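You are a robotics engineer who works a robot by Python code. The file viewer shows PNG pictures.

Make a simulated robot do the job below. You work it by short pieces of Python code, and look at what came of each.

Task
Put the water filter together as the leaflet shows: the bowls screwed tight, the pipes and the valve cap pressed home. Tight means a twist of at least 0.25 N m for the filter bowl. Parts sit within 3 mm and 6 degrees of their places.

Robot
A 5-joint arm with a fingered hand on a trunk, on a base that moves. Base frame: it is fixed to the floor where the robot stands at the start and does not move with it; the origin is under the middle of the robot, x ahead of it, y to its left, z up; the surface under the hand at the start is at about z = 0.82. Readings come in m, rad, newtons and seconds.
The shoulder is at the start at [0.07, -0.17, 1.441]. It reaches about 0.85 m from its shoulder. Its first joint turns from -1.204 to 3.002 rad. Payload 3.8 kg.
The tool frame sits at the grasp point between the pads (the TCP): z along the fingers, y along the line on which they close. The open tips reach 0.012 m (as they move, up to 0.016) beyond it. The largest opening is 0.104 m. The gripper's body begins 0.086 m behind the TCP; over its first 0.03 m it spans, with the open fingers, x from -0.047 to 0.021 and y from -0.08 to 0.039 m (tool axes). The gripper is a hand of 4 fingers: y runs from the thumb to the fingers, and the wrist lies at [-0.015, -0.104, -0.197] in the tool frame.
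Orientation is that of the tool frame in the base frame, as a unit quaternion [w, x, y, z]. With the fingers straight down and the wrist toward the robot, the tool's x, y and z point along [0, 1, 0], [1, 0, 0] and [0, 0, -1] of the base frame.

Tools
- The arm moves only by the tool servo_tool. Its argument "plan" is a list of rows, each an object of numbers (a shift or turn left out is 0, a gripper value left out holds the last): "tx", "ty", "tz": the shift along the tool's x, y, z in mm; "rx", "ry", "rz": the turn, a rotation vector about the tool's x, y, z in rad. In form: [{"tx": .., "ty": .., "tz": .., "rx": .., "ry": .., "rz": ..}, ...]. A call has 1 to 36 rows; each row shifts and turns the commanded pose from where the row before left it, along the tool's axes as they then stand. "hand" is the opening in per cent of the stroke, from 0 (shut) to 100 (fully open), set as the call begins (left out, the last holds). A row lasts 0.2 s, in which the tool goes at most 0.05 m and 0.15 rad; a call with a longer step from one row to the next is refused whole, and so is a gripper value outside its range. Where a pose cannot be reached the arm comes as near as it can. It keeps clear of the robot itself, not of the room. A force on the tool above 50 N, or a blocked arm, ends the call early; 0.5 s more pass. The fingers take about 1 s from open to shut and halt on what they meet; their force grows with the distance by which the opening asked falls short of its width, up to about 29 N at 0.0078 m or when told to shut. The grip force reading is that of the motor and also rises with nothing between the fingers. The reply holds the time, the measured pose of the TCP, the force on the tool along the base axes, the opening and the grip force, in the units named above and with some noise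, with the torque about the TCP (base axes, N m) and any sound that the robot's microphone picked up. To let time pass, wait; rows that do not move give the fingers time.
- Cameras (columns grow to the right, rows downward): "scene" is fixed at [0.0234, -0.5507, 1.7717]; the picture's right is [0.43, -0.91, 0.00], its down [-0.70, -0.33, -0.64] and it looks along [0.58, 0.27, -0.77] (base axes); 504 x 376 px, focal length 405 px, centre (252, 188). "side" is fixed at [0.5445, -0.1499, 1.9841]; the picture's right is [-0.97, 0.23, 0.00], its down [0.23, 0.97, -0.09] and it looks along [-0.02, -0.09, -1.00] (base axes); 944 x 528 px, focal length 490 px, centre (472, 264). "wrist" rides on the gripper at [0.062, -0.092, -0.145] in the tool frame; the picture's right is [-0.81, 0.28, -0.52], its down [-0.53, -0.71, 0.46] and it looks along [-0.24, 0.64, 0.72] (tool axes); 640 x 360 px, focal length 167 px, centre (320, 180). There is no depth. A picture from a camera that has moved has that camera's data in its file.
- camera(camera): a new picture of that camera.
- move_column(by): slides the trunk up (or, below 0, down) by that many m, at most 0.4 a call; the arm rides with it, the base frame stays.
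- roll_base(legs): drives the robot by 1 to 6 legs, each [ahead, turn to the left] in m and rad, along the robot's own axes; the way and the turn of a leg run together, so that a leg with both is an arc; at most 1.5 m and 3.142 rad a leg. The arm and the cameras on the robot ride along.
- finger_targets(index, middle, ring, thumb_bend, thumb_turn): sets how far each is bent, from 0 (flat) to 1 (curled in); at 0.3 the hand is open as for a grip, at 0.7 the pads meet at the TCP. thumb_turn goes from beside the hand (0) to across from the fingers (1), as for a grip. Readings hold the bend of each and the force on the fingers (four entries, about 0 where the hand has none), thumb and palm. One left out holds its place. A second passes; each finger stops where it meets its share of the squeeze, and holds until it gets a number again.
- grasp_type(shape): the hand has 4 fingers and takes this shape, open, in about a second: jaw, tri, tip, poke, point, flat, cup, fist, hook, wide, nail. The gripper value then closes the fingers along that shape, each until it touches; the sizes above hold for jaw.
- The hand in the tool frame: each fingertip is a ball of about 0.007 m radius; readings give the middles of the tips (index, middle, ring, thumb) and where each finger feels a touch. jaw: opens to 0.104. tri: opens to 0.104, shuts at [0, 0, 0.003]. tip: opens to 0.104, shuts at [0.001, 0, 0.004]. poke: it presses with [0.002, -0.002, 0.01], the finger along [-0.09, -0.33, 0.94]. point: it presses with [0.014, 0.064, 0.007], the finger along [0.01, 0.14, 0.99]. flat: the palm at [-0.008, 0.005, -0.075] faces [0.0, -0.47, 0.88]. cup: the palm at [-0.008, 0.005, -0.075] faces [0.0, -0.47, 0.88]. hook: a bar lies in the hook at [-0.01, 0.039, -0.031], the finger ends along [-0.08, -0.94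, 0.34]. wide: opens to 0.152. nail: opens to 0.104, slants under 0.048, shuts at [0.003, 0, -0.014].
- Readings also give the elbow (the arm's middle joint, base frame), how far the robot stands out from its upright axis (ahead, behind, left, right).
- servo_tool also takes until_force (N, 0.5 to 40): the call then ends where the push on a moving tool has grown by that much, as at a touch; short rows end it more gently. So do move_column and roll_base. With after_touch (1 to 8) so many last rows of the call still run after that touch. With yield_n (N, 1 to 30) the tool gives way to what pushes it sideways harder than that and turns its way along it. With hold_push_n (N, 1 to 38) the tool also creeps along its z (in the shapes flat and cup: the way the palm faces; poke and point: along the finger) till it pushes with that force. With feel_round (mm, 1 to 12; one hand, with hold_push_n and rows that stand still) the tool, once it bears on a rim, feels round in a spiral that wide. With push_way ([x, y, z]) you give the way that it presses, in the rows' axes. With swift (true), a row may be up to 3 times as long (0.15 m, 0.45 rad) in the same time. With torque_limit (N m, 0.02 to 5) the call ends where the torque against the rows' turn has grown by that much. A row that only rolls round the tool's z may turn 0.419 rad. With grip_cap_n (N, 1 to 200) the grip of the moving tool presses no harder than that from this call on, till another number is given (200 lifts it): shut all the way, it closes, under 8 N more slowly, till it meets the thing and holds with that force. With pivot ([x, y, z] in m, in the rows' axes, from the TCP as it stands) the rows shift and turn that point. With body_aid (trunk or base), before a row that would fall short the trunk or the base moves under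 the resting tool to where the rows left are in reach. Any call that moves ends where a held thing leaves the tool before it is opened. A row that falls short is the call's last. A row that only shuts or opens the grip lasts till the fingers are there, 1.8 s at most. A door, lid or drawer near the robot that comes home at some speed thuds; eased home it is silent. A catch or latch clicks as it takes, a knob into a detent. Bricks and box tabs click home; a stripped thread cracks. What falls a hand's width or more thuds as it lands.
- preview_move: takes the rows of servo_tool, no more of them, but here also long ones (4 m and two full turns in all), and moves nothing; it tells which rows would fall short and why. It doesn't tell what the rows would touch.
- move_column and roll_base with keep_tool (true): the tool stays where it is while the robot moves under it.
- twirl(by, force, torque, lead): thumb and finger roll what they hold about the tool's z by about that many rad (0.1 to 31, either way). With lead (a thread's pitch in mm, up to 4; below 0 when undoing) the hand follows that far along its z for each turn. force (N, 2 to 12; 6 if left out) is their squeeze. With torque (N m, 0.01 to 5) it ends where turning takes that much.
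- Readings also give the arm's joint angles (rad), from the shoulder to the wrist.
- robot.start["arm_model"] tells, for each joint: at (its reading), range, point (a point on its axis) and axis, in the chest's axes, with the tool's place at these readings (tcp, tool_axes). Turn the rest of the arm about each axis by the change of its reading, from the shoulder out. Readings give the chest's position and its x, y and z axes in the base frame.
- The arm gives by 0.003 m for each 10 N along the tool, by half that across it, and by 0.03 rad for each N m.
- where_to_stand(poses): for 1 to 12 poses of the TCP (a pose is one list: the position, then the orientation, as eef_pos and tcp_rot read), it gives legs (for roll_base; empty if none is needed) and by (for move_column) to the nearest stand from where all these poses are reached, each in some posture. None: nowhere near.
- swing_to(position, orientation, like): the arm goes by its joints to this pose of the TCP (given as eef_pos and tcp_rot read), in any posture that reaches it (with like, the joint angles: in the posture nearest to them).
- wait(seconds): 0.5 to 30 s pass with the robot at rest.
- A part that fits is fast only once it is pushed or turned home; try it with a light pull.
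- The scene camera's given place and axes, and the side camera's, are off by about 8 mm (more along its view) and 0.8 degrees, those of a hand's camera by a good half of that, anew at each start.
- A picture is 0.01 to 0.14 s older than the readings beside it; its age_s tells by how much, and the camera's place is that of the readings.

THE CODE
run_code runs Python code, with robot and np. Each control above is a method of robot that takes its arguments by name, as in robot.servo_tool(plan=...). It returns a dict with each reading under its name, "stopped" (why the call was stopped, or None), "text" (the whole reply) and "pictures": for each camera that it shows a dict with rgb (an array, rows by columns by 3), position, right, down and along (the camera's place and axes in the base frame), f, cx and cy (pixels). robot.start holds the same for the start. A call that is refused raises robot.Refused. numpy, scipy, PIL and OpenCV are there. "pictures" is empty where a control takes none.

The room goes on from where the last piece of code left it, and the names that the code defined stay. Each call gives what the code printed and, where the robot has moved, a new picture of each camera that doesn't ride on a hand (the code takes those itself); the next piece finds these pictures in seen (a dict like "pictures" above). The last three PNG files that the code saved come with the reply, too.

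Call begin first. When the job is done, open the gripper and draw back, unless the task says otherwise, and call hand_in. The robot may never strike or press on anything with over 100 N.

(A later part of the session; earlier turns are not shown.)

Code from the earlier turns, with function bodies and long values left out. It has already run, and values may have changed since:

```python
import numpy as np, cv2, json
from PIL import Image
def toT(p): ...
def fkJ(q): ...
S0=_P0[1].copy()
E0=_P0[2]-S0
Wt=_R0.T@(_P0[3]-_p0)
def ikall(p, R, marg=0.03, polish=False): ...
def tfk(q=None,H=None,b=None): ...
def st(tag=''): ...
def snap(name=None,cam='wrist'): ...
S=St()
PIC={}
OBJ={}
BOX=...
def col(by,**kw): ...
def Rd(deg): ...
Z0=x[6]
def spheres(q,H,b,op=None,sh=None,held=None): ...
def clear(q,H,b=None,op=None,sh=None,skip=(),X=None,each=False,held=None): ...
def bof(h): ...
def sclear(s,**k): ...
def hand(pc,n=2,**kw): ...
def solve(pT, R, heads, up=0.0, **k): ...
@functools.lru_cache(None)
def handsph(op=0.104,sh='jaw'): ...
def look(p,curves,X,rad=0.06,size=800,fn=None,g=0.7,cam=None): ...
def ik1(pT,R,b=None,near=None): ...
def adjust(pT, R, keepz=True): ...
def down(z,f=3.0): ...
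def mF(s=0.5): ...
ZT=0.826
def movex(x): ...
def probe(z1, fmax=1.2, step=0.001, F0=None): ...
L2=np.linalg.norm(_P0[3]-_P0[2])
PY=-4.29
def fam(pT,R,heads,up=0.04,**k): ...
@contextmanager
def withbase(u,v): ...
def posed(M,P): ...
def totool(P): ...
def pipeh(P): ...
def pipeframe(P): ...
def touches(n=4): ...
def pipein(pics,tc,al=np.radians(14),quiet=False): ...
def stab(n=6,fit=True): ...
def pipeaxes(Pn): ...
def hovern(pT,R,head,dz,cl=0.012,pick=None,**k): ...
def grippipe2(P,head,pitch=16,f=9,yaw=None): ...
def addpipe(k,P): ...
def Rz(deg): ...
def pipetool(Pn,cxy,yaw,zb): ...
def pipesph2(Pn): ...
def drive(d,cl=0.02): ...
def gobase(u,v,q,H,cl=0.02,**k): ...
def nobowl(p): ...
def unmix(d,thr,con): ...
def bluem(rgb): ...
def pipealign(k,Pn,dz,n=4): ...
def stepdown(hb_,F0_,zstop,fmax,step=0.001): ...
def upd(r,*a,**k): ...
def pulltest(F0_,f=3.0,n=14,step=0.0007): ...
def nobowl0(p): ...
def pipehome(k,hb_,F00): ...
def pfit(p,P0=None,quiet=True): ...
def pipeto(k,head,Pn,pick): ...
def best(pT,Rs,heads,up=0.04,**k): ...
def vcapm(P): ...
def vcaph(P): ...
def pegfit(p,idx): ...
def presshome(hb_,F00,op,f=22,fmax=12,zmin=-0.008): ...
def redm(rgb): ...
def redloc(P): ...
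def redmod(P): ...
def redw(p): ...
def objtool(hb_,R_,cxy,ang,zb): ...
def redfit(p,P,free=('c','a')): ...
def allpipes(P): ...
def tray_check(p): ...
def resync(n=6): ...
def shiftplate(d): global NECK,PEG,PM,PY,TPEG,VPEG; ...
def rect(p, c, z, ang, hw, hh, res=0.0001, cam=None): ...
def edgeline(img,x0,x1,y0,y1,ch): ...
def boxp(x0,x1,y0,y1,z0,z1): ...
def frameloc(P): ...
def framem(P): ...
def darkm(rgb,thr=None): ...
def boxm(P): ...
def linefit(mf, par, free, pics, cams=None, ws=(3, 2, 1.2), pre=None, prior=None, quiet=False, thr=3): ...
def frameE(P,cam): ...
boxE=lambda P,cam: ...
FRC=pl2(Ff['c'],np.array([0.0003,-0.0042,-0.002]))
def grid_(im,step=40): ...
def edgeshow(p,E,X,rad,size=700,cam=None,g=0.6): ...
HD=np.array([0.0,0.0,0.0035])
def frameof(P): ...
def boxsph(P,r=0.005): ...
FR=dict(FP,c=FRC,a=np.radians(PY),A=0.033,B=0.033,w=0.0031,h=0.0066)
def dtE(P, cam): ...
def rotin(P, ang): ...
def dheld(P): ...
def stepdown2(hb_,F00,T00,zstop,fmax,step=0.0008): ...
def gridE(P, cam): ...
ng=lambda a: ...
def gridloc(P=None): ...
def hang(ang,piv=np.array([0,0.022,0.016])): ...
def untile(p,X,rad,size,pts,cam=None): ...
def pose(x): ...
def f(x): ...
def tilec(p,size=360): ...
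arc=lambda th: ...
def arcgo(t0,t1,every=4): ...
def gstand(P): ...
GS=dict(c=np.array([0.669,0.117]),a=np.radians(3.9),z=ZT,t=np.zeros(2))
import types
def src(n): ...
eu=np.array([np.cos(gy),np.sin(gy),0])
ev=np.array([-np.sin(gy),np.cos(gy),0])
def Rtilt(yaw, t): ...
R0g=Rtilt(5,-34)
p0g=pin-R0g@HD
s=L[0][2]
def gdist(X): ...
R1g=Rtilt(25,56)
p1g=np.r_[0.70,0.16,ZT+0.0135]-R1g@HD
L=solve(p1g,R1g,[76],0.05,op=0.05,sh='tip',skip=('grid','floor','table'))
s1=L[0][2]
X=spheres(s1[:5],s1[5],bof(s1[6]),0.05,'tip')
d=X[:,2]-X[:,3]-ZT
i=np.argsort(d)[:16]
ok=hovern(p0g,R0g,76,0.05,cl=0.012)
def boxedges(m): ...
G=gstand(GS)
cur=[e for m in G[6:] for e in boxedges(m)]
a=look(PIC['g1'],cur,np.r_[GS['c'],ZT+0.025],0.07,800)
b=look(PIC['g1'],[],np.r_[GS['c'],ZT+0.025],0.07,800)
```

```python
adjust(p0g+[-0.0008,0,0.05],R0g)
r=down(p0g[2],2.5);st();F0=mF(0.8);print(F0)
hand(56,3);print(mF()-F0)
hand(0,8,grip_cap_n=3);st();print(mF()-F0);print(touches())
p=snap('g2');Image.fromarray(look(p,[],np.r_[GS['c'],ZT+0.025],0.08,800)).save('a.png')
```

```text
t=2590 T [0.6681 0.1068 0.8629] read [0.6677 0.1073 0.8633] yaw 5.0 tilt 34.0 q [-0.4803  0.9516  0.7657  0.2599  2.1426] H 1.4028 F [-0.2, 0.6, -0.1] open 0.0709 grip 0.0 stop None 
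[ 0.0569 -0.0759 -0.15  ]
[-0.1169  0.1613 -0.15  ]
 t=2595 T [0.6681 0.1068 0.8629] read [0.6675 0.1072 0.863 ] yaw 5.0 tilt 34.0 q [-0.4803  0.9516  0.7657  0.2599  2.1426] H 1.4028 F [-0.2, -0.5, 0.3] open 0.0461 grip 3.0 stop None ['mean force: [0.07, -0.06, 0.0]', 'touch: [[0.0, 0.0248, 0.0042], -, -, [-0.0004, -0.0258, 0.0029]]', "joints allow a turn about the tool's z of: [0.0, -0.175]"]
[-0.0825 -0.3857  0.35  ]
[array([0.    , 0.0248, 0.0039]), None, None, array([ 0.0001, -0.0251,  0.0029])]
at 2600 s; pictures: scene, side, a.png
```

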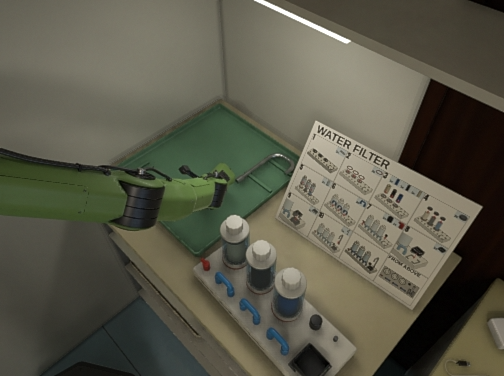

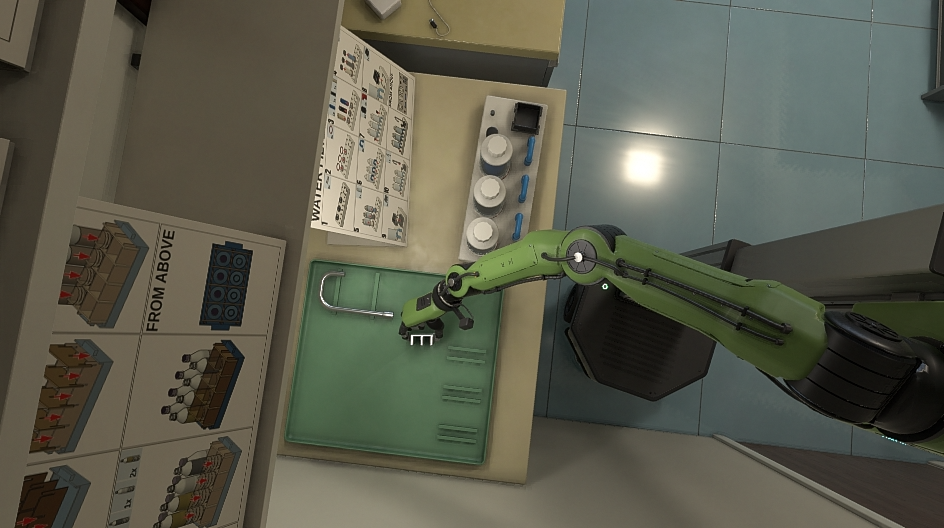

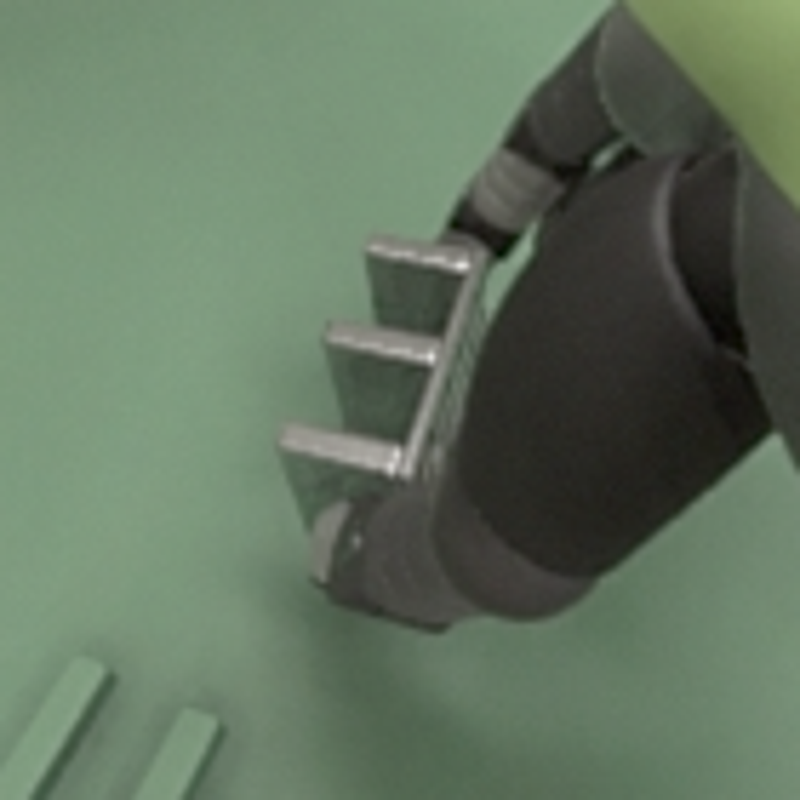

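```python
hand(0,5,grip_cap_n=8);st();print(touches())
pT,Rt=tfk()
# grid's pose in the tool frame (centre of its box, axes: x slats, y ribs, z up when lying)
Rg_w=np.c_[eu,[0,0,1.],-ev];cg_w=np.r_[GS['c']+[-0.0008,0],ZT+0.025]
Rg_t=Rt.T@Rg_w;cg_t=Rt.T@(cg_w-pT);print(Rg_t.round(2),cg_t)
S.held=np.array([[*(cg_t+Rg_t@np.array([x,y,0])),0.0125] for x in (-0.017,0,0.017) for y in (-0.017,0,0.017)])
del OBJ['grid']
col(0.035);st();print(mF()-F0)
x0=np.r_[S.q,S.H];x1=ik1(p1g+[0,0,0.035],R1g,near=s1);print(x0,x1)
N=6
for i in range(1,N+1):
    xa=x0+(x1-x0)*(i-1)/N;xb=x0+(x1-x0)*i/N
    c=min(clear(xa[:5]+(xb[:5]-xa[:5])*t,xa[5]) for t in np.linspace(0,1,6));c2=clear(xb[:5],xb[5]);p_,R_=tfk(xb[:5],xb[5]);print(i,c,c2,p_.round(3),(R_@Rg_t)[:,2].round(2))
```

```text
t=2601 T [0.668  0.1069 0.8628] read [0.6676 0.1071 0.8637] yaw 5.0 tilt 34.0 q [-0.4801  0.9513  0.7651  0.2607  2.1423] H 1.4028 F [0.5, 0.3, -0.9] open 0.0453 grip 7.7 stop None ['mean force: [-0.17, -0.43, -0.13]', 'touch: [[0.0002, 0.0236, 0.0046], -, -, [0.0004, -0.0256, 0.0032]]', "joints allow a turn about the tool's z of: [0.0, -0.175]"]
[array([0.0001, 0.0239, 0.0042]), None, None, array([-0.0004, -0.0261,  0.0029])]
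[[-0.    0.56 -0.83]
 [ 1.    0.   -0.  ]
 [-0.   -0.83 -0.56]] [-0.0031  0.0004  0.0121]
 t=2606 T [0.668  0.1066 0.8977] read [0.6685 0.1049 0.8977] yaw 5.1 tilt 34.0 q [-0.4796  0.951   0.7642  0.2617  2.1418] H 1.4378 F [-1.2, -0.3, -0.4] open 0.0447 grip 8.4 stop None ['touch: [[-0.0003, 0.0239, 0.0035], -, -, [-0.0009, -0.0252, 0.0026]]']
[0.2593 0.0125 0.16  ]
[-0.4796  0.951   0.7642  0.2617  2.1418  1.4378] [-0.06    1.0965  1.4624 -1.5702  0.5072  1.1997]
1 (0.031, 'floor') (-0.0021, 'floor') [0.698 0.136 0.867] [ 0.11 -0.96  0.24]
2 (-0.0021, 'floor') (-0.0187, 'floor') [0.721 0.157 0.85 ] [ 0.09 -0.87  0.49]
3 (-0.0187, 'floor') (-0.0204, 'floor') [0.733 0.169 0.844] [ 0.03 -0.71  0.7 ]
4 (-0.0204, 'floor') (-0.0099, 'floor') [0.735 0.173 0.848] [-0.02 -0.5   0.87]
5 (-0.0099, 'floor') (0.0096, 'floor') [0.723 0.171 0.86 ] [-0.04 -0.25  0.97]
6 (0.0096, 'floor') (0.0342, 'floor') [0.699 0.163 0.876] [-0.  0.  1.]
at 2607 s; pictures: scene, side
```

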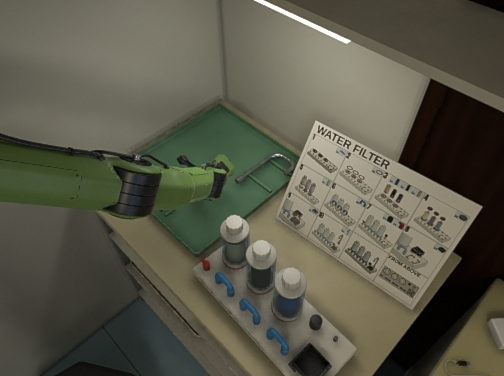

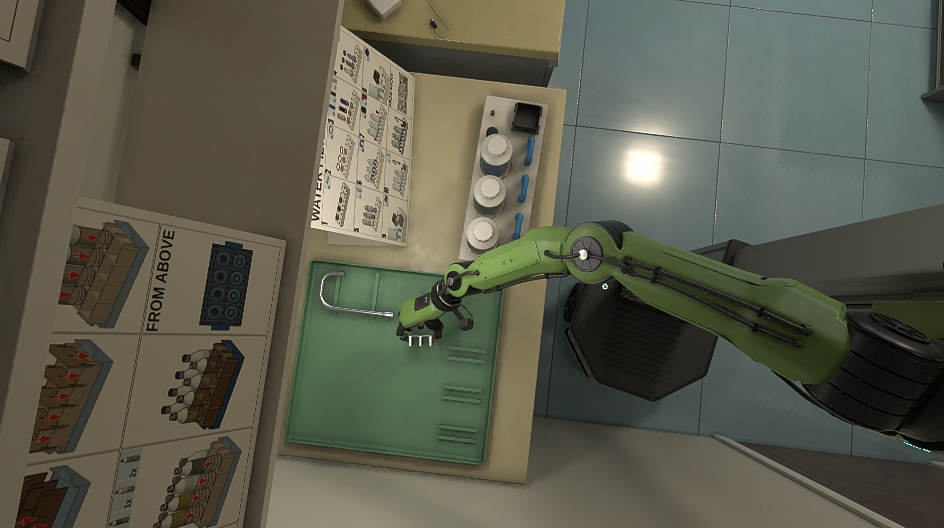

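```python
for i in range(1,N+1):
    qb=x0[:5]+(x1[:5]-x0[:5])*i/N;Hb=S.H+0.897-tfk(qb,S.H)[0][2]
    if i==N: Hb=x1[5]
    Hm=max(Hb,S.H)
    c=min(clear(S.q+(qb-S.q)*t,Hm) for t in np.linspace(0,1,8));c2=clear(qb,Hb);print(i,round(Hb,3),c,c2)
    assert c[0]>0.02 and c2[0]>0.02
    assert movex(np.r_[qb,Hb])
    assert S.r['gripper opening' if 'gripper opening' in S.r else [k for k in S.r if 'open' in k][0]]>0.04
st();print(touches())
p=snap('g3');pT,Rt=tfk();cg=pT+Rt@cg_t;Rg=Rt@Rg_t;print(cg,Rg.round(2))
cur=[e for m in gridloc()[6:] for e in boxedges((m-[0,0,0.011])@Rg.T+cg)]
Image.fromarray(np.hstack([look(p,cur,cg,0.07,800),look(p,[],cg,0.07,800)])).save('a.png')
```

```text
1 1.428 (0.0309, 'floor') (0.0277, 'floor')
2 1.406 (0.0279, 'floor') (0.0286, 'floor')
3 1.372 (0.0289, 'floor') (0.0325, 'floor')
4 1.328 (0.0323, 'floor') (0.0387, 'floor')
5 1.276 (0.0387, 'floor') (0.0464, 'floor')
6 1.2 (0.0469, 'floor') (0.0342, 'floor')
 t=2629 T [0.6988 0.1629 0.8766] read [0.6981 0.1641 0.8767] yaw 25.0 tilt 55.9 q [-0.0579  1.0957  1.4622 -1.5709  0.5058] H 1.1997 F [0.2, -0.6, -1.4] open 0.0447 grip 8.3 stop None ['touch: [[0.0007, 0.0239, 0.0041], -, -, [0.0001, -0.0264, 0.0025]]']
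[array([-0.0002,  0.0239,  0.004 ]), None, None, array([-0.0001, -0.0259,  0.0029])]
[0.7043 0.1526 0.8723] [[ 0.91 -0.42  0.  ]
 [ 0.42  0.91 -0.  ]
 [ 0.    0.    1.  ]]
at 2633 s; pictures: scene, side, a.png
```

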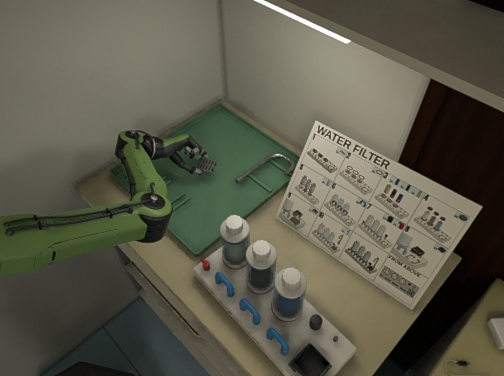

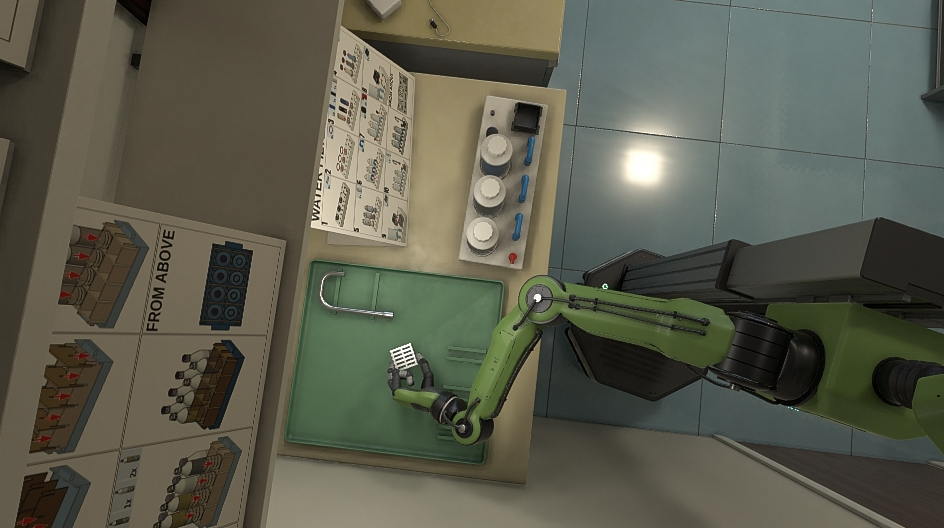

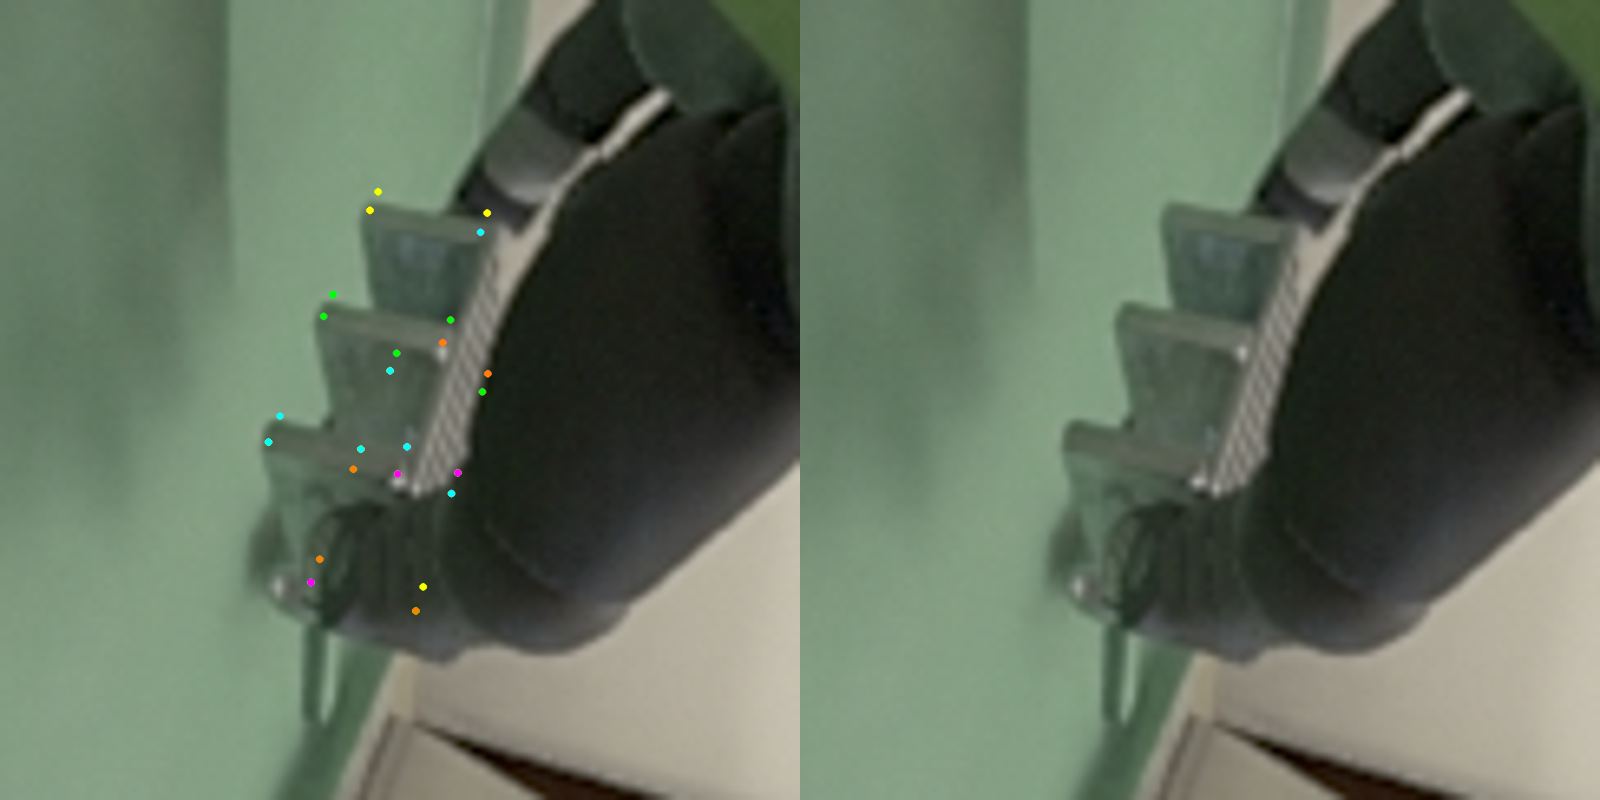

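```python
F0=mF(0.8);zt=tfk()[0][2]-(cg[2]-0.011-ZT)
down(zt+0.006,2.5);st()
print(probe(zt-0.003,1.2,0.001,F0));st();print(zt)
pT,Rt=tfk();cg=pT+Rt@cg_t
hand(66,6);st();print(mF()-F0)
S.held=None
col(0.06);st()
GL={'c':cg[:2].copy(),'a':np.arctan2(Rg[1,0],Rg[0,0]),'z':ZT,'t':np.zeros(2)};print(GL)
OBJ['grid']=[cg[0],cg[1],0.035,0.82,0.848]
p=snap('g4');cur=[e for m in posed(gridloc(),GL)[:6] for e in boxedges(m)]
Image.fromarray(np.hstack([look(p,cur,cg,0.07,800),look(p,[],cg,0.07,800)])).save('a.png')
```

```text
t=2636 T [0.699  0.163  0.8472] read [0.6989 0.1628 0.8465] yaw 25.0 tilt 55.9 q [-0.0567  1.095   1.4612 -1.5702  0.5051] H 1.1704 F [0.7, 0.0, -0.4] open 0.0447 grip 8.4 stop None ['touch: [[-0.0002, 0.0244, 0.0045], -, -, [0.0009, -0.0257, 0.003]]']
  contact at 0.8412 [ 0.  -0.   3.1]
(False, array([ 0.0142, -0.0269,  3.145 ]))
 t=2643 T [0.6988 0.1632 0.8412] read [0.6976 0.164  0.842 ] yaw 25.0 tilt 55.9 q [-0.0561  1.0946  1.4616 -1.5707  0.5045] H 1.1644 F [0.2, 0.5, 2.4] open 0.0444 grip 8.2 stop None ['mean force: [-0.21, -0.11, 2.66]', 'touch: [[-0.0006, 0.0242, 0.0038], -, -, [-0.0005, -0.0258, 0.0028]]']
0.8412377405239553
 t=2645 T [0.6988 0.1632 0.8412] read [0.6988 0.1626 0.8418] yaw 25.0 tilt 55.9 q [-0.0561  1.0946  1.4616 -1.5707  0.5045] H 1.1644 F [-0.9, 0.0, -0.1] open 0.0699 grip 0.0 stop None ['mean force: [-0.2, 0.09, 0.54]', "joints allow a turn about the tool's z of: [0.0, 0.0]"]
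[-0.2468 -0.2086  0.78  ]
 t=2647 T [0.6987 0.1633 0.9011] read [0.6981 0.1639 0.8996] yaw 25.0 tilt 55.9 q [-0.0562  1.0944  1.4617 -1.5707  0.5045] H 1.2244 F [0.5, -0.2, -0.3] open 0.07 grip 0.1 stop None 
{'c': array([0.7041, 0.1528]), 'a': np.float64(0.4359186437838689), 'z': 0.826, 't': array([0., 0.])}
at 2647 s; pictures: scene, side, a.png
```

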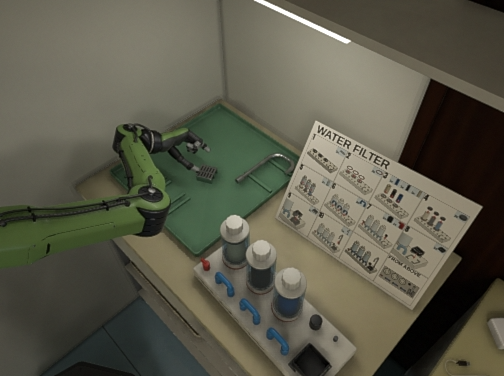

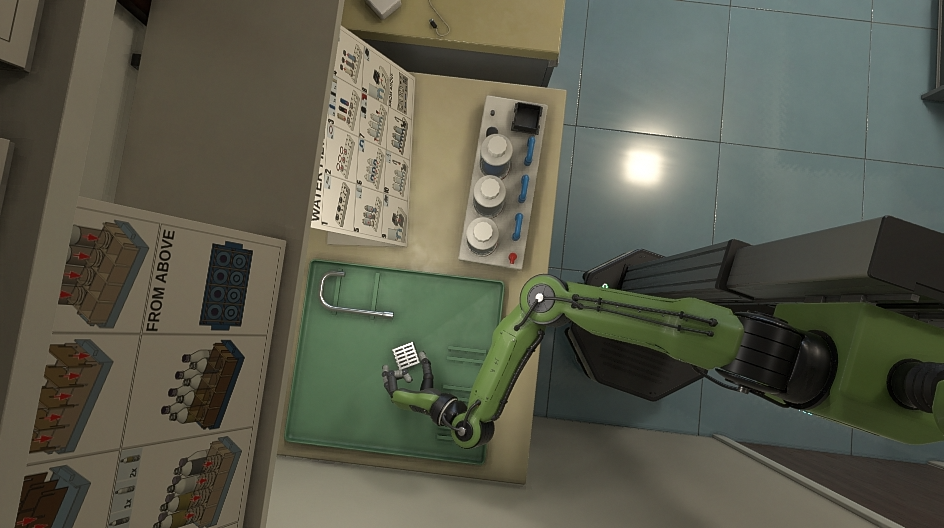

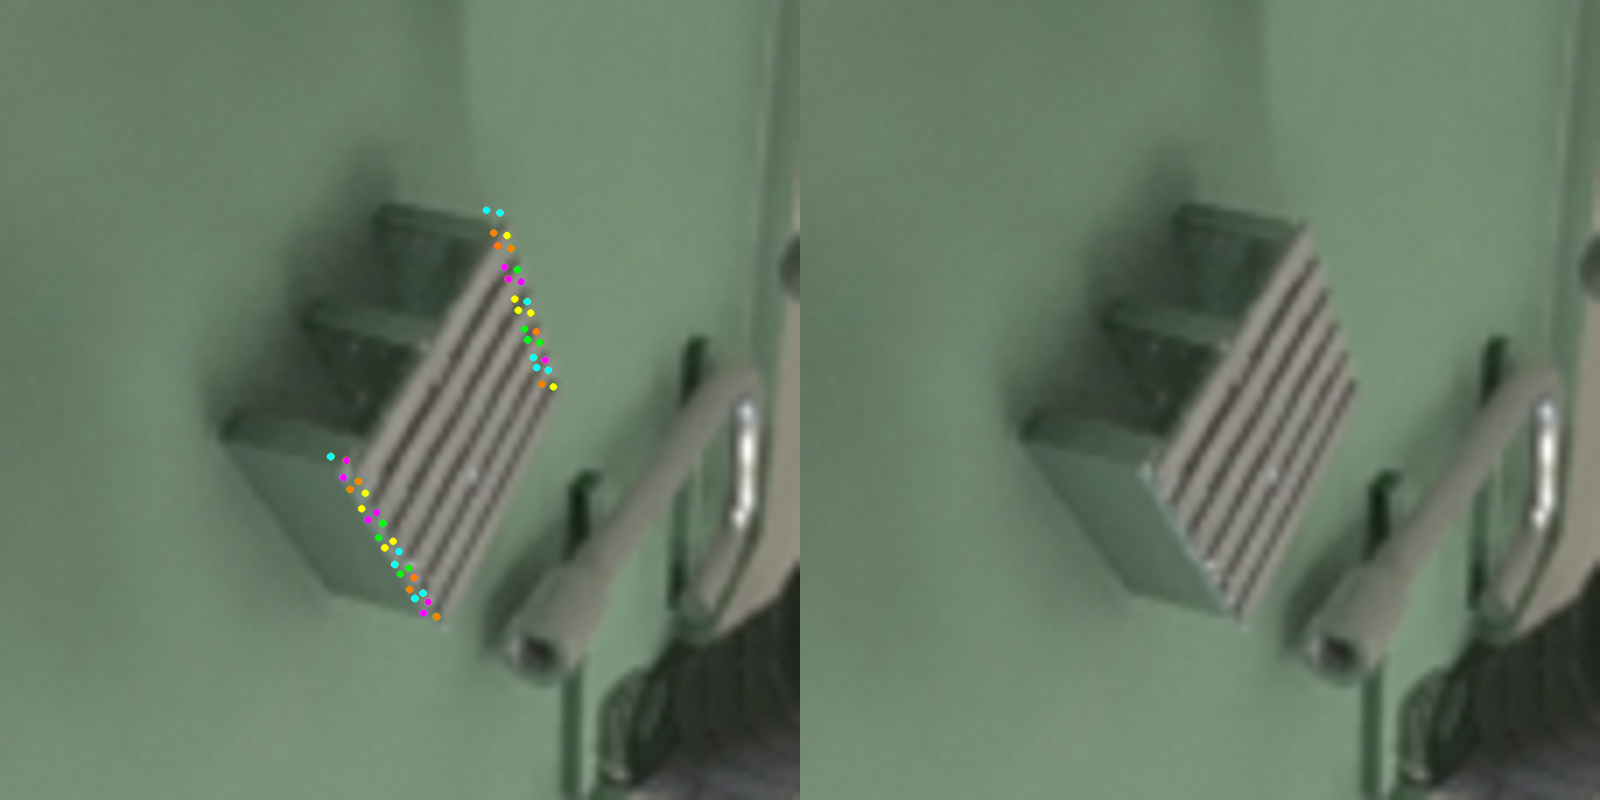

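```python
print(FRC,np.degrees(PY),FR if 'FR' in globals() else None)
for k in OBJ:
    if k.startswith('pp2') or k in('vcap','peg8','peg7','b2'): print(k,np.round(OBJ[k],4))
for k in ('frameL','frameR','dtray'): print(k,np.round(BOX[k][0],4),np.round(BOX[k][1],4))
pyd=np.degrees(PY);epu=np.array([np.cos(PY),np.sin(PY),0]);epv=np.array([-np.sin(PY),np.cos(PY),0])
for off in (0,0.006,0.012):
    R=Rd(pyd+90);pc=np.r_[FRC,Z0+0.0222+0.0068]+off*epu
    print('off',off)
    for op in (0.05,0.056):
        fam(pc-R@HD,R,range(4,24,4),0.08,op=op,sh='tip',skip=('dtray','frameL','frameR'))
```

```text
[ 0.4717 -0.426 ] -252.36450681114667 {'c': array([ 0.4717, -0.426 ]), 'a': np.float64(-0.07687462491055674), 'z': np.float64(0.8604796809363009), 't': array([0., 0.]), 'A': 0.033, 'B': 0.033, 'w': 0.0031, 'h': 0.0066, 'g': 0.012}
peg7 [ 0.5506 -0.3792  0.005   0.85    0.874 ]
peg8 [ 0.5534 -0.4325  0.005   0.85    0.874 ]
b2 [ 0.5392 -0.3063  0.034   0.82    0.9865]
vcap [ 0.5506 -0.3792  0.014   0.85    0.8855]
pp2:0 [ 0.4583 -0.3676  0.0095  0.82    0.9075]
pp2:1 [ 0.4592 -0.3564  0.007   0.82    0.9075]
pp2:2 [ 0.4601 -0.3452  0.007   0.82    0.9075]
pp2:3 [ 0.4609 -0.334   0.007   0.82    0.9075]
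pp2:4 [ 0.4618 -0.3228  0.0095  0.82    0.9075]
frameL [ 0.4367 -0.399   0.8   ] [ 0.5087 -0.39    0.8675]
frameR [ 0.4347 -0.462   0.8   ] [ 0.5067 -0.453   0.8675]
dtray [ 0.4407 -0.457   0.8   ] [ 0.5027 -0.395   0.883 ]
off 0
   head 12 [ 0.85  0.65  0.45 -1.93  2.41  1.29] jm 0.08 -0.0038 plate
   head 16 [ 0.9   0.7   0.15 -1.69  2.42  1.33] jm 0.11 -0.0018 plate
   head 12 [ 0.85  0.65  0.45 -1.93  2.41  1.29] jm 0.08 -0.0038 plate
   head 16 [ 0.9   0.7   0.15 -1.69  2.42  1.33] jm 0.11 -0.0016 plate
off 0.006
   head 12 [ 0.85  0.63  0.4  -1.87  2.43  1.31] jm 0.13 -0.0035 plate
   head 16 [ 0.9   0.68  0.12 -1.66  2.44  1.34] jm 0.08 -0.0014 plate
   head 12 [ 0.85  0.63  0.4  -1.87  2.43  1.31] jm 0.13 -0.0035 plate
   head 16 [ 0.9   0.68  0.12 -1.66  2.44  1.34] jm 0.08 -0.0005 plate
off 0.012
   head 12 [ 0.84  0.62  0.36 -1.83  2.45  1.32] jm 0.18 -0.0032 plate
   head 12 [ 0.84  0.62  0.36 -1.83  2.45  1.32] jm 0.18 -0.0029 plate
at 2647 s; pictures: none, as the robot has not moved
```

```python
pyd=PY;epu=np.array([np.cos(np.radians(PY)),np.sin(np.radians(PY)),0]);epv=np.array([-epu[1],epu[0],0])
for off in (0,0.006,0.012):
    R=Rd(pyd+90);pc=np.r_[FRC,Z0+0.0222+0.0068]+off*epu
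    print('off',off)
    for op in (0.05,0.056):
        fam(pc-R@HD,R,range(0,28,4),0.08,op=op,sh='tip',skip=('dtray','frameL','frameR'))
print('pick');R=Rd(25);fam(np.r_[GL['c'],ZT+0.0175]-R@HD,R,range(16,85,6),0.05,op=0.066,sh='tip',skip=('grid','floor','table'))
```

```text
off 0
   head 12 [-0.97  2.07  0.69  1.6   0.98  1.11] jm 0.18 0.0271 pp2:0
   head 16 [-1.03  1.97  0.68  1.55  0.92  1.16] jm 0.13 0.0279 pp2:0
   head 20 [-1.07  1.87  0.64  1.54  0.88  1.18] jm 0.09 0.0282 pp2:0
   head 12 [-0.97  2.07  0.69  1.6   0.98  1.11] jm 0.18 0.0245 pp2:0
   head 16 [-1.03  1.97  0.68  1.55  0.92  1.16] jm 0.13 0.0254 pp2:0
   head 20 [-1.07  1.87  0.64  1.54  0.88  1.18] jm 0.09 0.0256 pp2:0
off 0.006
   head 12 [-0.95  2.09  0.64  1.66  1.01  1.09] jm 0.21 0.0283 pp2:0
   head 16 [-1.01  1.98  0.64  1.59  0.94  1.14] jm 0.14 0.0297 pp2:0
   head 20 [-1.06  1.88  0.61  1.57  0.89  1.17] jm 0.10 0.0301 pp2:0
   head 24 [-1.09  1.79  0.57  1.58  0.86  1.19] jm 0.07 0.0301 pp2:0
   head 12 [-0.95  2.09  0.64  1.66  1.01  1.09] jm 0.21 0.0259 pp2:0
   head 16 [-1.01  1.98  0.64  1.59  0.94  1.14] jm 0.14 0.0273 pp2:0
   head 20 [-1.06  1.88  0.61  1.57  0.89  1.17] jm 0.10 0.0277 pp2:0
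   head 24 [-1.09  1.79  0.57  1.58  0.86  1.19] jm 0.07 0.0277 pp2:0
off 0.012
   head 12 [-0.86  2.17  0.42  1.92  1.11  0.98] jm 0.09 0.0252 pp2:0
   head 12 [-0.91  2.12  0.56  1.76  1.05  1.05] jm 0.24 0.029 pp2:0
   head 16 [-1.    2.    0.6   1.64  0.96  1.12] jm 0.15 0.0317 pp2:0
   head 20 [-1.04  1.9   0.58  1.61  0.91  1.16] jm 0.11 0.0324 pp2:0
   head 24 [-1.08  1.81  0.54  1.61  0.87  1.18] jm 0.08 0.0324 pp2:0
   head 12 [-0.86  2.17  0.42  1.92  1.11  0.98] jm 0.09 0.0229 pp2:0
   head 12 [-0.91  2.12  0.56  1.76  1.05  1.05] jm 0.24 0.0267 pp2:0
   head 16 [-1.    2.    0.6   1.64  0.96  1.12] jm 0.15 0.0295 pp2:0
   head 20 [-1.04  1.9   0.58  1.61  0.91  1.16] jm 0.11 0.0302 pp2:0
   head 24 [-1.08  1.81  0.54  1.61  0.87  1.18] jm 0.08 0.0302 pp2:0
pick
   head 34 [ 1.85  0.26  0.38 -1.58 -0.12  0.76] jm 0.34 0.0132 rimF
   head 40 [ 1.79  0.38  0.55 -1.69 -0.14  0.75] jm 0.32 -0.0116 rimF
   head 76 [ 1.77  1.15  0.91 -1.94 -0.31  0.75] jm 0.07 -0.0573 rimF
   head 82 [ 1.79  1.28  0.93 -1.94 -0.35  0.76] jm 0.06 -0.0557 rimF
at 2647 s; pictures: none, as the robot has not moved
```

```python
R=Rd(pyd+90);pc=np.r_[FRC,Z0+0.0222+0.0068]
L=solve(pc-R@HD,R,[12],0.08,op=0.05,sh='tip',skip=('dtray','frameL','frameR'));print(L);s=L[0][2]
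print(tfk(s[:5],s[5],bof(s[6])))
X=spheres(s[:5],s[5],bof(s[6]),0.05,'tip');print(X[:6].round(4),X[27:31].round(4))
print(sclear(s,op=0.05,sh='tip',skip=('dtray','frameL','frameR'),each=True))
print(S.b,toT([*S.b[:2],0]))
R=Rd(25);fam(np.r_[GL['c'],ZT+0.0175]-R@HD,R,range(16,85,6),0.0,op=0.066,sh='tip',skip=('grid','floor','table'))
```

```text
[(0.0271, 'pp2:0', array([-0.9671,  2.0686,  0.6882,  1.5996,  0.9775,  1.1109, -0.1117]))]
(array([ 0.4686, -0.4419,  0.9166]), array([[-0.9971,  0.0765, -0.0002],
       [ 0.0765,  0.9971, -0.0003],
       [ 0.0002, -0.0003, -1.    ]]))
[[ 0.471  -0.41    0.9126  0.007 ]
 [ 0.4712 -0.4076  0.9186  0.0073]
 [ 0.4714 -0.4053  0.9246  0.0077]
 [ 0.4716 -0.403   0.9306  0.008 ]
 [ 0.4702 -0.403   0.9399  0.0085]
 [ 0.4689 -0.4029  0.9493  0.009 ]] [[ 0.4661 -0.4743  0.9136  0.007 ]
 [ 0.4659 -0.4764  0.9194  0.0074]
 [ 0.4658 -0.4786  0.9251  0.0078]
 [ 0.4656 -0.4807  0.9309  0.0081]]
{'pp2:0': 0.0271, 'pp2:1': 0.039, 'plate': 0.0451, 'peg6': 0.048, 'pp2:2': 0.0489}
[-0.0466  0.0479  1.0038] [-0.0593  0.0308  0.    ]
   head 34 [ 1.85  0.26  0.38 -1.58 -0.12  0.76] jm 0.34 0.0132 rimF
   head 40 [ 1.79  0.38  0.55 -1.69 -0.14  0.75] jm 0.32 -0.0116 rimF
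   head 76 [ 1.77  1.15  0.91 -1.94 -0.31  0.75] jm 0.07 -0.0573 rimF
   head 82 [ 1.79  1.28  0.93 -1.94 -0.35  0.76] jm 0.06 -0.0557 rimF
at 2647 s; pictures: none, as the robot has not moved
```

```python
import dis
def gl(f,seen_=None):
    seen_=set() if seen_ is None else seen_
    def walk(co):
        for ins in dis.get_instructions(co):
            if ins.opname=='LOAD_GLOBAL' and ins.argval in globals() and ins.argval not in seen_:
                seen_.add(ins.argval);g=globals()[ins.argval]
                if isinstance(g,types.FunctionType): walk(g.__code__)
        for c_ in co.co_consts:
            if isinstance(c_,types.CodeType): walk(c_)
    walk(f.__code__);return seen_
def datagl(*names):
    s_=set()
    for n in names: gl(globals()[n],s_)
    return sorted(n for n in s_ if not isinstance(globals()[n],(types.FunctionType,types.ModuleType,type)) and not callable(globals()[n]))
print('ikall',datagl('ikall'));print('tfk',datagl('tfk'))
allf=[n for n,g in list(globals().items()) if isinstance(g,types.FunctionType) and g.__module__==ikall.__module__]
print(datagl(*allf))
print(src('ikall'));print(HD)
```

```text
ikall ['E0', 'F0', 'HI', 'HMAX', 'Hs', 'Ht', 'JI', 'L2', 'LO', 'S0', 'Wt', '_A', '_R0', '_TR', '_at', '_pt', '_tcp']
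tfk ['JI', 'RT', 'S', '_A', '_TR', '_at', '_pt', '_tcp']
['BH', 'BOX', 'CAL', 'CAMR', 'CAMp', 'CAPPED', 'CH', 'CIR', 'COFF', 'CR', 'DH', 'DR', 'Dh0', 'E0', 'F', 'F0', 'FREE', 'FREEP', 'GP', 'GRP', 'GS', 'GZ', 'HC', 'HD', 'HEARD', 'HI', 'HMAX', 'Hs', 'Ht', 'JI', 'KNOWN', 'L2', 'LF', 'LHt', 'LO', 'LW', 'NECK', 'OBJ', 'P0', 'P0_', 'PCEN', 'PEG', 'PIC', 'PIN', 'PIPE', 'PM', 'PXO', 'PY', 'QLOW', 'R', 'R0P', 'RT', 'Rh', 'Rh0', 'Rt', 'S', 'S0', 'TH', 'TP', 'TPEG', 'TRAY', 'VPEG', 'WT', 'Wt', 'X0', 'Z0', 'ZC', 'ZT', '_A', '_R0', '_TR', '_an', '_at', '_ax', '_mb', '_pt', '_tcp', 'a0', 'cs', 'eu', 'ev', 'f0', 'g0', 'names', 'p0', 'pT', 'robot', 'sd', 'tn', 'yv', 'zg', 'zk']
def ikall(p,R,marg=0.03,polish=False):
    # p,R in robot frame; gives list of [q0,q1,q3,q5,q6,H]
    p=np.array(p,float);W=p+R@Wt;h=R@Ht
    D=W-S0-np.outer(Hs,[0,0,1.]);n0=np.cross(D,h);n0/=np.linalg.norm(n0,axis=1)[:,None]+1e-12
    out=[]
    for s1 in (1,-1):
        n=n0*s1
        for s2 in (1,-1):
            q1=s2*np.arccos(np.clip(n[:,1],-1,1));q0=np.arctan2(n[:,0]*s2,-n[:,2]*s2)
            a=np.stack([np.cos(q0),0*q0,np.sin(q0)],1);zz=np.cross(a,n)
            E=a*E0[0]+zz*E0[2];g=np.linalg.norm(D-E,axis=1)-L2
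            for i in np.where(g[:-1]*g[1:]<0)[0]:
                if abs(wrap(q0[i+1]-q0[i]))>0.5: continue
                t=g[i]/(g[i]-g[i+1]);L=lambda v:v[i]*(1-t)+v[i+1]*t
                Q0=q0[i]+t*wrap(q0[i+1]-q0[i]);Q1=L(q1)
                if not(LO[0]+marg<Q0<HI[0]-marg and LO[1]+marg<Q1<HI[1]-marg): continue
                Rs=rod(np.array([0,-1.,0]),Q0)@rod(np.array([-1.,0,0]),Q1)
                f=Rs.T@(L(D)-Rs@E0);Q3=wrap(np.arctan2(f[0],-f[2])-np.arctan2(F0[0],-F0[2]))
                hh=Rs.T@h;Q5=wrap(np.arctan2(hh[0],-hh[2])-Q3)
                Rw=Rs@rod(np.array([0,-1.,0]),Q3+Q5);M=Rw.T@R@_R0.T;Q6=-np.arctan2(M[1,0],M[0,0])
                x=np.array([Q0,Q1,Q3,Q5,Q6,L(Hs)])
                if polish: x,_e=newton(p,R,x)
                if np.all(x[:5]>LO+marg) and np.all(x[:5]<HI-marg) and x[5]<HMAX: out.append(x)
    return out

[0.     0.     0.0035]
at 2647 s; pictures: none, as the robot has not moved
```

```python
pp_,RR_,J_,P_=fkJ(np.zeros(5));F0=(pp_+RR_@Wt)-S0-E0;print(F0,np.linalg.norm(F0),L2,E0,S0)
F0KEEP=F0.copy()
def direct(f):
    s_=set()
    def walk(co):
        for ins in dis.get_instructions(co):
            if ins.opname=='LOAD_GLOBAL': s_.add(ins.argval)
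        for c_ in co.co_consts:
            if isinstance(c_,types.CodeType): walk(c_)
    walk(f.__code__);return s_
for v_ in ['eu','ev','R','Rt','pT','F','p0','X0','a0','cs','f0','g0','names','sd','tn','yv','zg','zk','P0','P0_','F0']:
    print(v_,[n for n in allf if v_ in direct(globals()[n])])
R=Rd(pyd+90);pc=np.r_[FRC,Z0+0.0222+0.0068]
L=solve(pc-R@HD,R,[12,16],0.08,op=0.05,sh='tip',skip=('dtray','frameL','frameR'))
for l in L: s=l[2];print(l[:2],s.round(2),tfk(s[:5],s[5],bof(s[6]))[0],pc-R@HD)
```

```text
[-0.0296 -0.0002 -0.2835] 0.2850633964577004 0.28506339645770035 [ 0.0296 -0.0001 -0.3396] [ 0.07   -0.1691  0.0001]
eu ['gdist']
ev ['gdist']
R ['arcgo']
Rt ['W']
pT ['W']
F ['T3']
p0 ['dcam']
X0 ['dcam']
a0 ['ridgef']
cs ['sp']
f0 ['dcam']
g0 ['dcam']
names ['camsx']
sd ['sT']
tn ['T3']
yv ['arc']
zg ['vcaph']
zk ['checktight']
P0 ['fcam']
P0_ ['arcgo']
F0 ['ikall']
(0.008, 'pp2:0') [-0.97  2.07  0.79  1.5   0.98  1.11 -0.11] [ 0.4717 -0.426   0.8931] [ 0.4717 -0.426   0.893 ]
(0.008, 'pp2:0') [-1.03  1.97  0.78  1.45  0.92  1.16 -0.04] [ 0.4717 -0.426   0.8931] [ 0.4717 -0.426   0.893 ]
at 2647 s; pictures: none, as the robot has not moved
```

```python
print('pick');R=Rd(25);fam(np.r_[GL['c'],ZT+0.0175]-R@HD,R,range(28,85,4),0.04,op=0.066,sh='tip',skip=('grid','floor','table'))
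print('place');R=Rd(pyd+90)
for op in (0.058,): fam(pc-R@HD,R,range(0,28,2),0.08,op=op,sh='tip',skip=('dtray',))
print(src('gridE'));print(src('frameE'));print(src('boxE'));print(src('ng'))
```

```text
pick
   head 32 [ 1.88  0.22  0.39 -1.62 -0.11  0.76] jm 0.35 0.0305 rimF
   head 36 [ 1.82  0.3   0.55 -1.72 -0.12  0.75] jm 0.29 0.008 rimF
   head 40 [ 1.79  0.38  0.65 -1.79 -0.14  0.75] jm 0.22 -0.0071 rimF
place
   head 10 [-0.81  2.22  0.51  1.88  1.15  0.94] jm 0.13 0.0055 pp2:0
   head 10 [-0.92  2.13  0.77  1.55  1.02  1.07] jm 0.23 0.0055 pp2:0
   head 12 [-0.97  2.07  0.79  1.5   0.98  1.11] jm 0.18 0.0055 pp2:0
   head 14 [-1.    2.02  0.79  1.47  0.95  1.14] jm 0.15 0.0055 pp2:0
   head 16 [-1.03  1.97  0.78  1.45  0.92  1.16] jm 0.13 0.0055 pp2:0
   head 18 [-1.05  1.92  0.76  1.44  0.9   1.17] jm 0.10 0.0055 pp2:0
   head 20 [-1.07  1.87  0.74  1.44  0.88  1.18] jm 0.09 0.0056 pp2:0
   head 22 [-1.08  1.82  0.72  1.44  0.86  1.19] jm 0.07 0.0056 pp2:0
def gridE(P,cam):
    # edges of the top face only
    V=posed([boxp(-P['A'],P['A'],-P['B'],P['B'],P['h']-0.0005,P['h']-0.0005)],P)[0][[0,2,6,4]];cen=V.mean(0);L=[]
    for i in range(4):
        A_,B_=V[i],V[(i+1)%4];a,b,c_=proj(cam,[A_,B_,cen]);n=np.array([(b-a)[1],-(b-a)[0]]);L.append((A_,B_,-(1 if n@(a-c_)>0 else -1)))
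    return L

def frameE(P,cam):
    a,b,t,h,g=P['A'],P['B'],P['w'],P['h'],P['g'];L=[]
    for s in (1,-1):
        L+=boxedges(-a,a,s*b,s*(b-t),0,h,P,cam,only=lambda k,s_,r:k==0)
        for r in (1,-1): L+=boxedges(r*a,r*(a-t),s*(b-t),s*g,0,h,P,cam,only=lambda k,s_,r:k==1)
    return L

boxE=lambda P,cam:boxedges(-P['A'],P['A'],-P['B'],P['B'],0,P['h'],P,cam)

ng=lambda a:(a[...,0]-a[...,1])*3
at 2647 s; pictures: none, as the robot has not moved
```

```python
bedges=boxedges
def boxedges(x0,x1,y0,y1,z0,z1,P,cam,only=None):
    lo=np.minimum([x0,y0,z0],[x1,y1,z1]);hi=np.maximum([x0,y0,z0],[x1,y1,z1]);L=[]
    def W_(X): return posed([np.array(X,float)],P)[0]
    O=W_([[0,0,0],[1,0,0],[0,1,0],[0,0,1]]);M=(O[1:]-O[0]).T;cl=M.T@(cam['position']-O[0])
    for k in range(3):
        i,j=[m for m in range(3) if m!=k]
        for s_ in (1,-1):
            for r_ in (1,-1):
                if only is not None and not only(k,s_,r_): continue
                A_=lo.copy();A_[i]=hi[i] if s_>0 else lo[i];A_[j]=hi[j] if r_>0 else lo[j];B_=A_.copy();B_[k]=hi[k]
                vis=(cl[i]-A_[i])*s_>0 or (cl[j]-A_[j])*r_>0
                E=W_([A_,B_]);L.append((E[0],E[1],0 if vis else None))
    return L
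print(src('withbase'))
for bu,bv in ((-0.02,0.03),(0.02,0.03),(0.05,0.03),(-0.045,0.088)):
    with withbase(bu,bv):
        print('base',bu,bv,'pick');R=Rd(25);fam(np.r_[GL['c'],ZT+0.0175]-R@HD,R,range(28,85,4),0.04,op=0.066,sh='tip',skip=('grid','floor','table'))
        print('  place');R=Rd(pyd+90);fam(pc-R@HD,R,range(-20,28,4),0.08,op=0.058,sh='tip',skip=('dtray',))
```

```text
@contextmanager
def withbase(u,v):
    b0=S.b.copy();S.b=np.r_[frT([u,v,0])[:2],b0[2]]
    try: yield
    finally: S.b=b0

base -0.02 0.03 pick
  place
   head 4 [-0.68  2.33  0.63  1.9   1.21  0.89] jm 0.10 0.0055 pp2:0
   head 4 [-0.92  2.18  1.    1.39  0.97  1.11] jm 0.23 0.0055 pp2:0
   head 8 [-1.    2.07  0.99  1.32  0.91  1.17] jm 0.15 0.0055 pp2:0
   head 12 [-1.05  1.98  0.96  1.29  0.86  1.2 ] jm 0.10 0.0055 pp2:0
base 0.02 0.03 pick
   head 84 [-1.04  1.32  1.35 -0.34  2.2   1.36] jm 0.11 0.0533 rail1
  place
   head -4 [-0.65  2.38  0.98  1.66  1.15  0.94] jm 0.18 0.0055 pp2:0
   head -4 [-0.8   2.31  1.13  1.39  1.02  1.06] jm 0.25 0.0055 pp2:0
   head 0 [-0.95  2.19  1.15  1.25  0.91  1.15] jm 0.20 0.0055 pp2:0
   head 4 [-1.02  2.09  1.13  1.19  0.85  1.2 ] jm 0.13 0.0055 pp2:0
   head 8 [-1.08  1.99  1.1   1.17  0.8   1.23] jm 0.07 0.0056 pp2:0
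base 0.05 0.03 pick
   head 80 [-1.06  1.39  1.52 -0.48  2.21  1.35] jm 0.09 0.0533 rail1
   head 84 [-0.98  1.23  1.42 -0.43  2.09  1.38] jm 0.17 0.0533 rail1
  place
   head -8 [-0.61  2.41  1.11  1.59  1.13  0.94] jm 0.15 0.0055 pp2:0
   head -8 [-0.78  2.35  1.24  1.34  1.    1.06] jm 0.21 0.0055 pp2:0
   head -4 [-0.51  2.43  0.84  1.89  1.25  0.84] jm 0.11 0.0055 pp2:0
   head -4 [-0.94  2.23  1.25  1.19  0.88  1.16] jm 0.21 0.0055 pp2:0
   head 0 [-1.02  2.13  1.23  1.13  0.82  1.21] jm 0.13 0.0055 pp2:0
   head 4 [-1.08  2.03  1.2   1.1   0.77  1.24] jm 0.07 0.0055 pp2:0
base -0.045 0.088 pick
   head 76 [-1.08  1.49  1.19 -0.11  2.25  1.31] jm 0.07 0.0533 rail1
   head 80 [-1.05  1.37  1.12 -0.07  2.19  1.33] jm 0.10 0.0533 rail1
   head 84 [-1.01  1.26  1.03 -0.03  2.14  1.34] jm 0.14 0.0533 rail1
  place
at 2647 s; pictures: none, as the robot has not moved
```

```python
R=Rd(25);fam(np.r_[GL['c'],ZT+0.0175]-R@HD,R,np.arange(10,30,1),0.04,op=0.066,sh='tip',skip=('grid','floor','table'))
```

```text
head 29 [ 1.96  0.16  0.16 -1.48 -0.1   0.77] jm 0.13 0.0506 plate
at 2647 s; pictures: none, as the robot has not moved
```

```python
for t in (-8,-14,-20,8,14):
    print('tilt',t,'pick');R=Rtilt(25,t);fam(np.r_[GL['c'],ZT+0.0175]-R@HD,R,range(20,85,6),0.04,op=0.066,sh='tip',skip=('grid','floor','table'))
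    print('   place');R=Rtilt(pyd+90,t);fam(pc-R@HD,R,range(-20,50,6),0.08,op=0.058,sh='tip',skip=('dtray',))
```

```text
tilt -8 pick
   head 44 [-1.03  2.47  1.28  0.14  2.82  1.11] jm 0.10 0.0534 rail1
   head 50 [-1.07  2.3   1.3   0.07  2.74  1.15] jm 0.09 0.0534 rail1
   head 56 [-1.08  2.13  1.29  0.02  2.66  1.19] jm 0.07 0.0534 rail1
   head 62 [-1.08  1.96  1.27  0.    2.58  1.22] jm 0.07 0.0534 rail1
   head 68 [-1.07  1.78  1.22  0.    2.49  1.24] jm 0.08 0.0534 rail1
   head 74 [-1.04  1.61  1.16  0.02  2.41  1.27] jm 0.11 0.0535 rail1
   head 80 [-1.01  1.45  1.06  0.07  2.33  1.29] jm 0.14 0.0535 rail1
   place
   head 16 [-1.02  2.07  0.51  1.82  1.09  1.05] jm 0.14 0.0074 pp2:0
tilt -14 pick
   head 44 [-0.9   2.41  1.28  0.27  2.82  1.06] jm 0.15 0.0534 rail1
   head 50 [-0.95  2.23  1.3   0.17  2.72  1.12] jm 0.20 0.0534 rail1
   head 56 [-0.98  2.05  1.29  0.12  2.63  1.16] jm 0.18 0.0534 rail1
   head 62 [-0.98  1.88  1.25  0.1   2.54  1.2 ] jm 0.17 0.0535 rail1
   head 68 [-0.97  1.7   1.19  0.1   2.45  1.23] jm 0.18 0.0535 rail1
   head 74 [-0.95  1.53  1.1   0.14  2.36  1.26] jm 0.20 0.0535 rail1
   head 80 [-0.91  1.37  0.98  0.19  2.28  1.29] jm 0.24 0.0535 rail1
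   place
tilt -20 pick
   head 44 [-0.79  2.38  1.24  0.42  2.85  1.  ] jm 0.15 0.0485 tap:0
   head 50 [-0.85  2.18  1.29  0.28  2.73  1.08] jm 0.27 0.0484 tap:0
   head 56 [-0.89  1.99  1.27  0.22  2.62  1.14] jm 0.27 0.0484 tap:0
   head 62 [-0.9   1.81  1.22  0.2   2.52  1.18] jm 0.26 0.0484 tap:0
   head 68 [-0.89  1.63  1.15  0.21  2.42  1.22] jm 0.26 0.0484 tap:0
   head 74 [-0.87  1.47  1.04  0.25  2.34  1.26] jm 0.29 0.0484 tap:0
   head 80 [-0.83  1.31  0.89  0.33  2.26  1.29] jm 0.32 0.0484 tap:0
   place
tilt 8 pick
   head 32 [ 1.22  0.22  1.13 -1.71 -0.11  0.95] jm 0.30 0.0107 rimF
   head 32 [ 0.81  0.19  0.72 -0.89 -0.02  1.29] jm 0.59 0.0526 rail1
   head 38 [ 1.41  0.34  1.07 -1.84 -0.14  0.86] jm 0.17 -0.0179 rimF
   head 44 [ 1.49  0.47  1.06 -1.9  -0.17  0.82] jm 0.11 -0.0317 rimF
   place
   head 10 [-0.92  2.03  0.96  1.28  0.87  1.14] jm 0.23 0.0037 pp2:0
   head 16 [-0.99  1.88  0.92  1.24  0.78  1.2 ] jm 0.16 0.0037 pp2:0
   head 22 [-1.04  1.74  0.85  1.24  0.72  1.24] jm 0.11 0.0037 pp2:0
   head 28 [-1.07  1.61  0.76  1.27  0.68  1.26] jm 0.08 0.0038 pp2:0
   head 34 [-1.08  1.48  0.66  1.33  0.64  1.27] jm 0.07 0.0038 pp2:0
   head 40 [-1.08  1.37  0.52  1.42  0.62  1.28] jm 0.07 0.0038 pp2:0
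   head 46 [-1.08  1.26  0.35  1.54  0.6   1.27] jm 0.08 0.0038 pp2:0
tilt 14 pick
   head 44 [ 1.23  0.48  1.27 -1.86 -0.15  0.9 ] jm 0.14 -0.0249 rimF
   head 44 [ 0.62  0.39  0.86 -0.89  0.12  1.33] jm 0.79 0.0519 rail1
   head 50 [ 1.35  0.6   1.23 -1.94 -0.19  0.85] jm 0.06 -0.0415 rimF
   head 50 [ 0.66  0.45  0.45 -0.55  0.18  1.4 ] jm 0.41 0.0519 rail1
   place
   head 4 [-0.59  2.29  0.8   1.62  1.09  0.9 ] jm 0.28 0.0024 pp2:0
   head 4 [-0.76  2.14  1.07  1.24  0.89  1.07] jm 0.39 0.0024 pp2:0
   head 10 [-0.9   1.96  1.06  1.13  0.76  1.17] jm 0.26 0.0024 pp2:0
   head 16 [-0.96  1.81  1.    1.11  0.68  1.22] jm 0.19 0.0025 pp2:0
   head 22 [-1.    1.67  0.92  1.12  0.62  1.26] jm 0.15 0.0025 pp2:0
   head 28 [-1.02  1.54  0.83  1.16  0.57  1.28] jm 0.13 0.0025 pp2:0
   head 34 [-1.03  1.42  0.71  1.22  0.54  1.3 ] jm 0.12 0.0025 pp2:0
   head 40 [-1.03  1.3   0.57  1.31  0.51  1.3 ] jm 0.12 0.0025 pp2:0
   head 46 [-1.02  1.2   0.39  1.43  0.49  1.3 ] jm 0.13 0.0025 pp2:0
at 2647 s; pictures: none, as the robot has not moved
```

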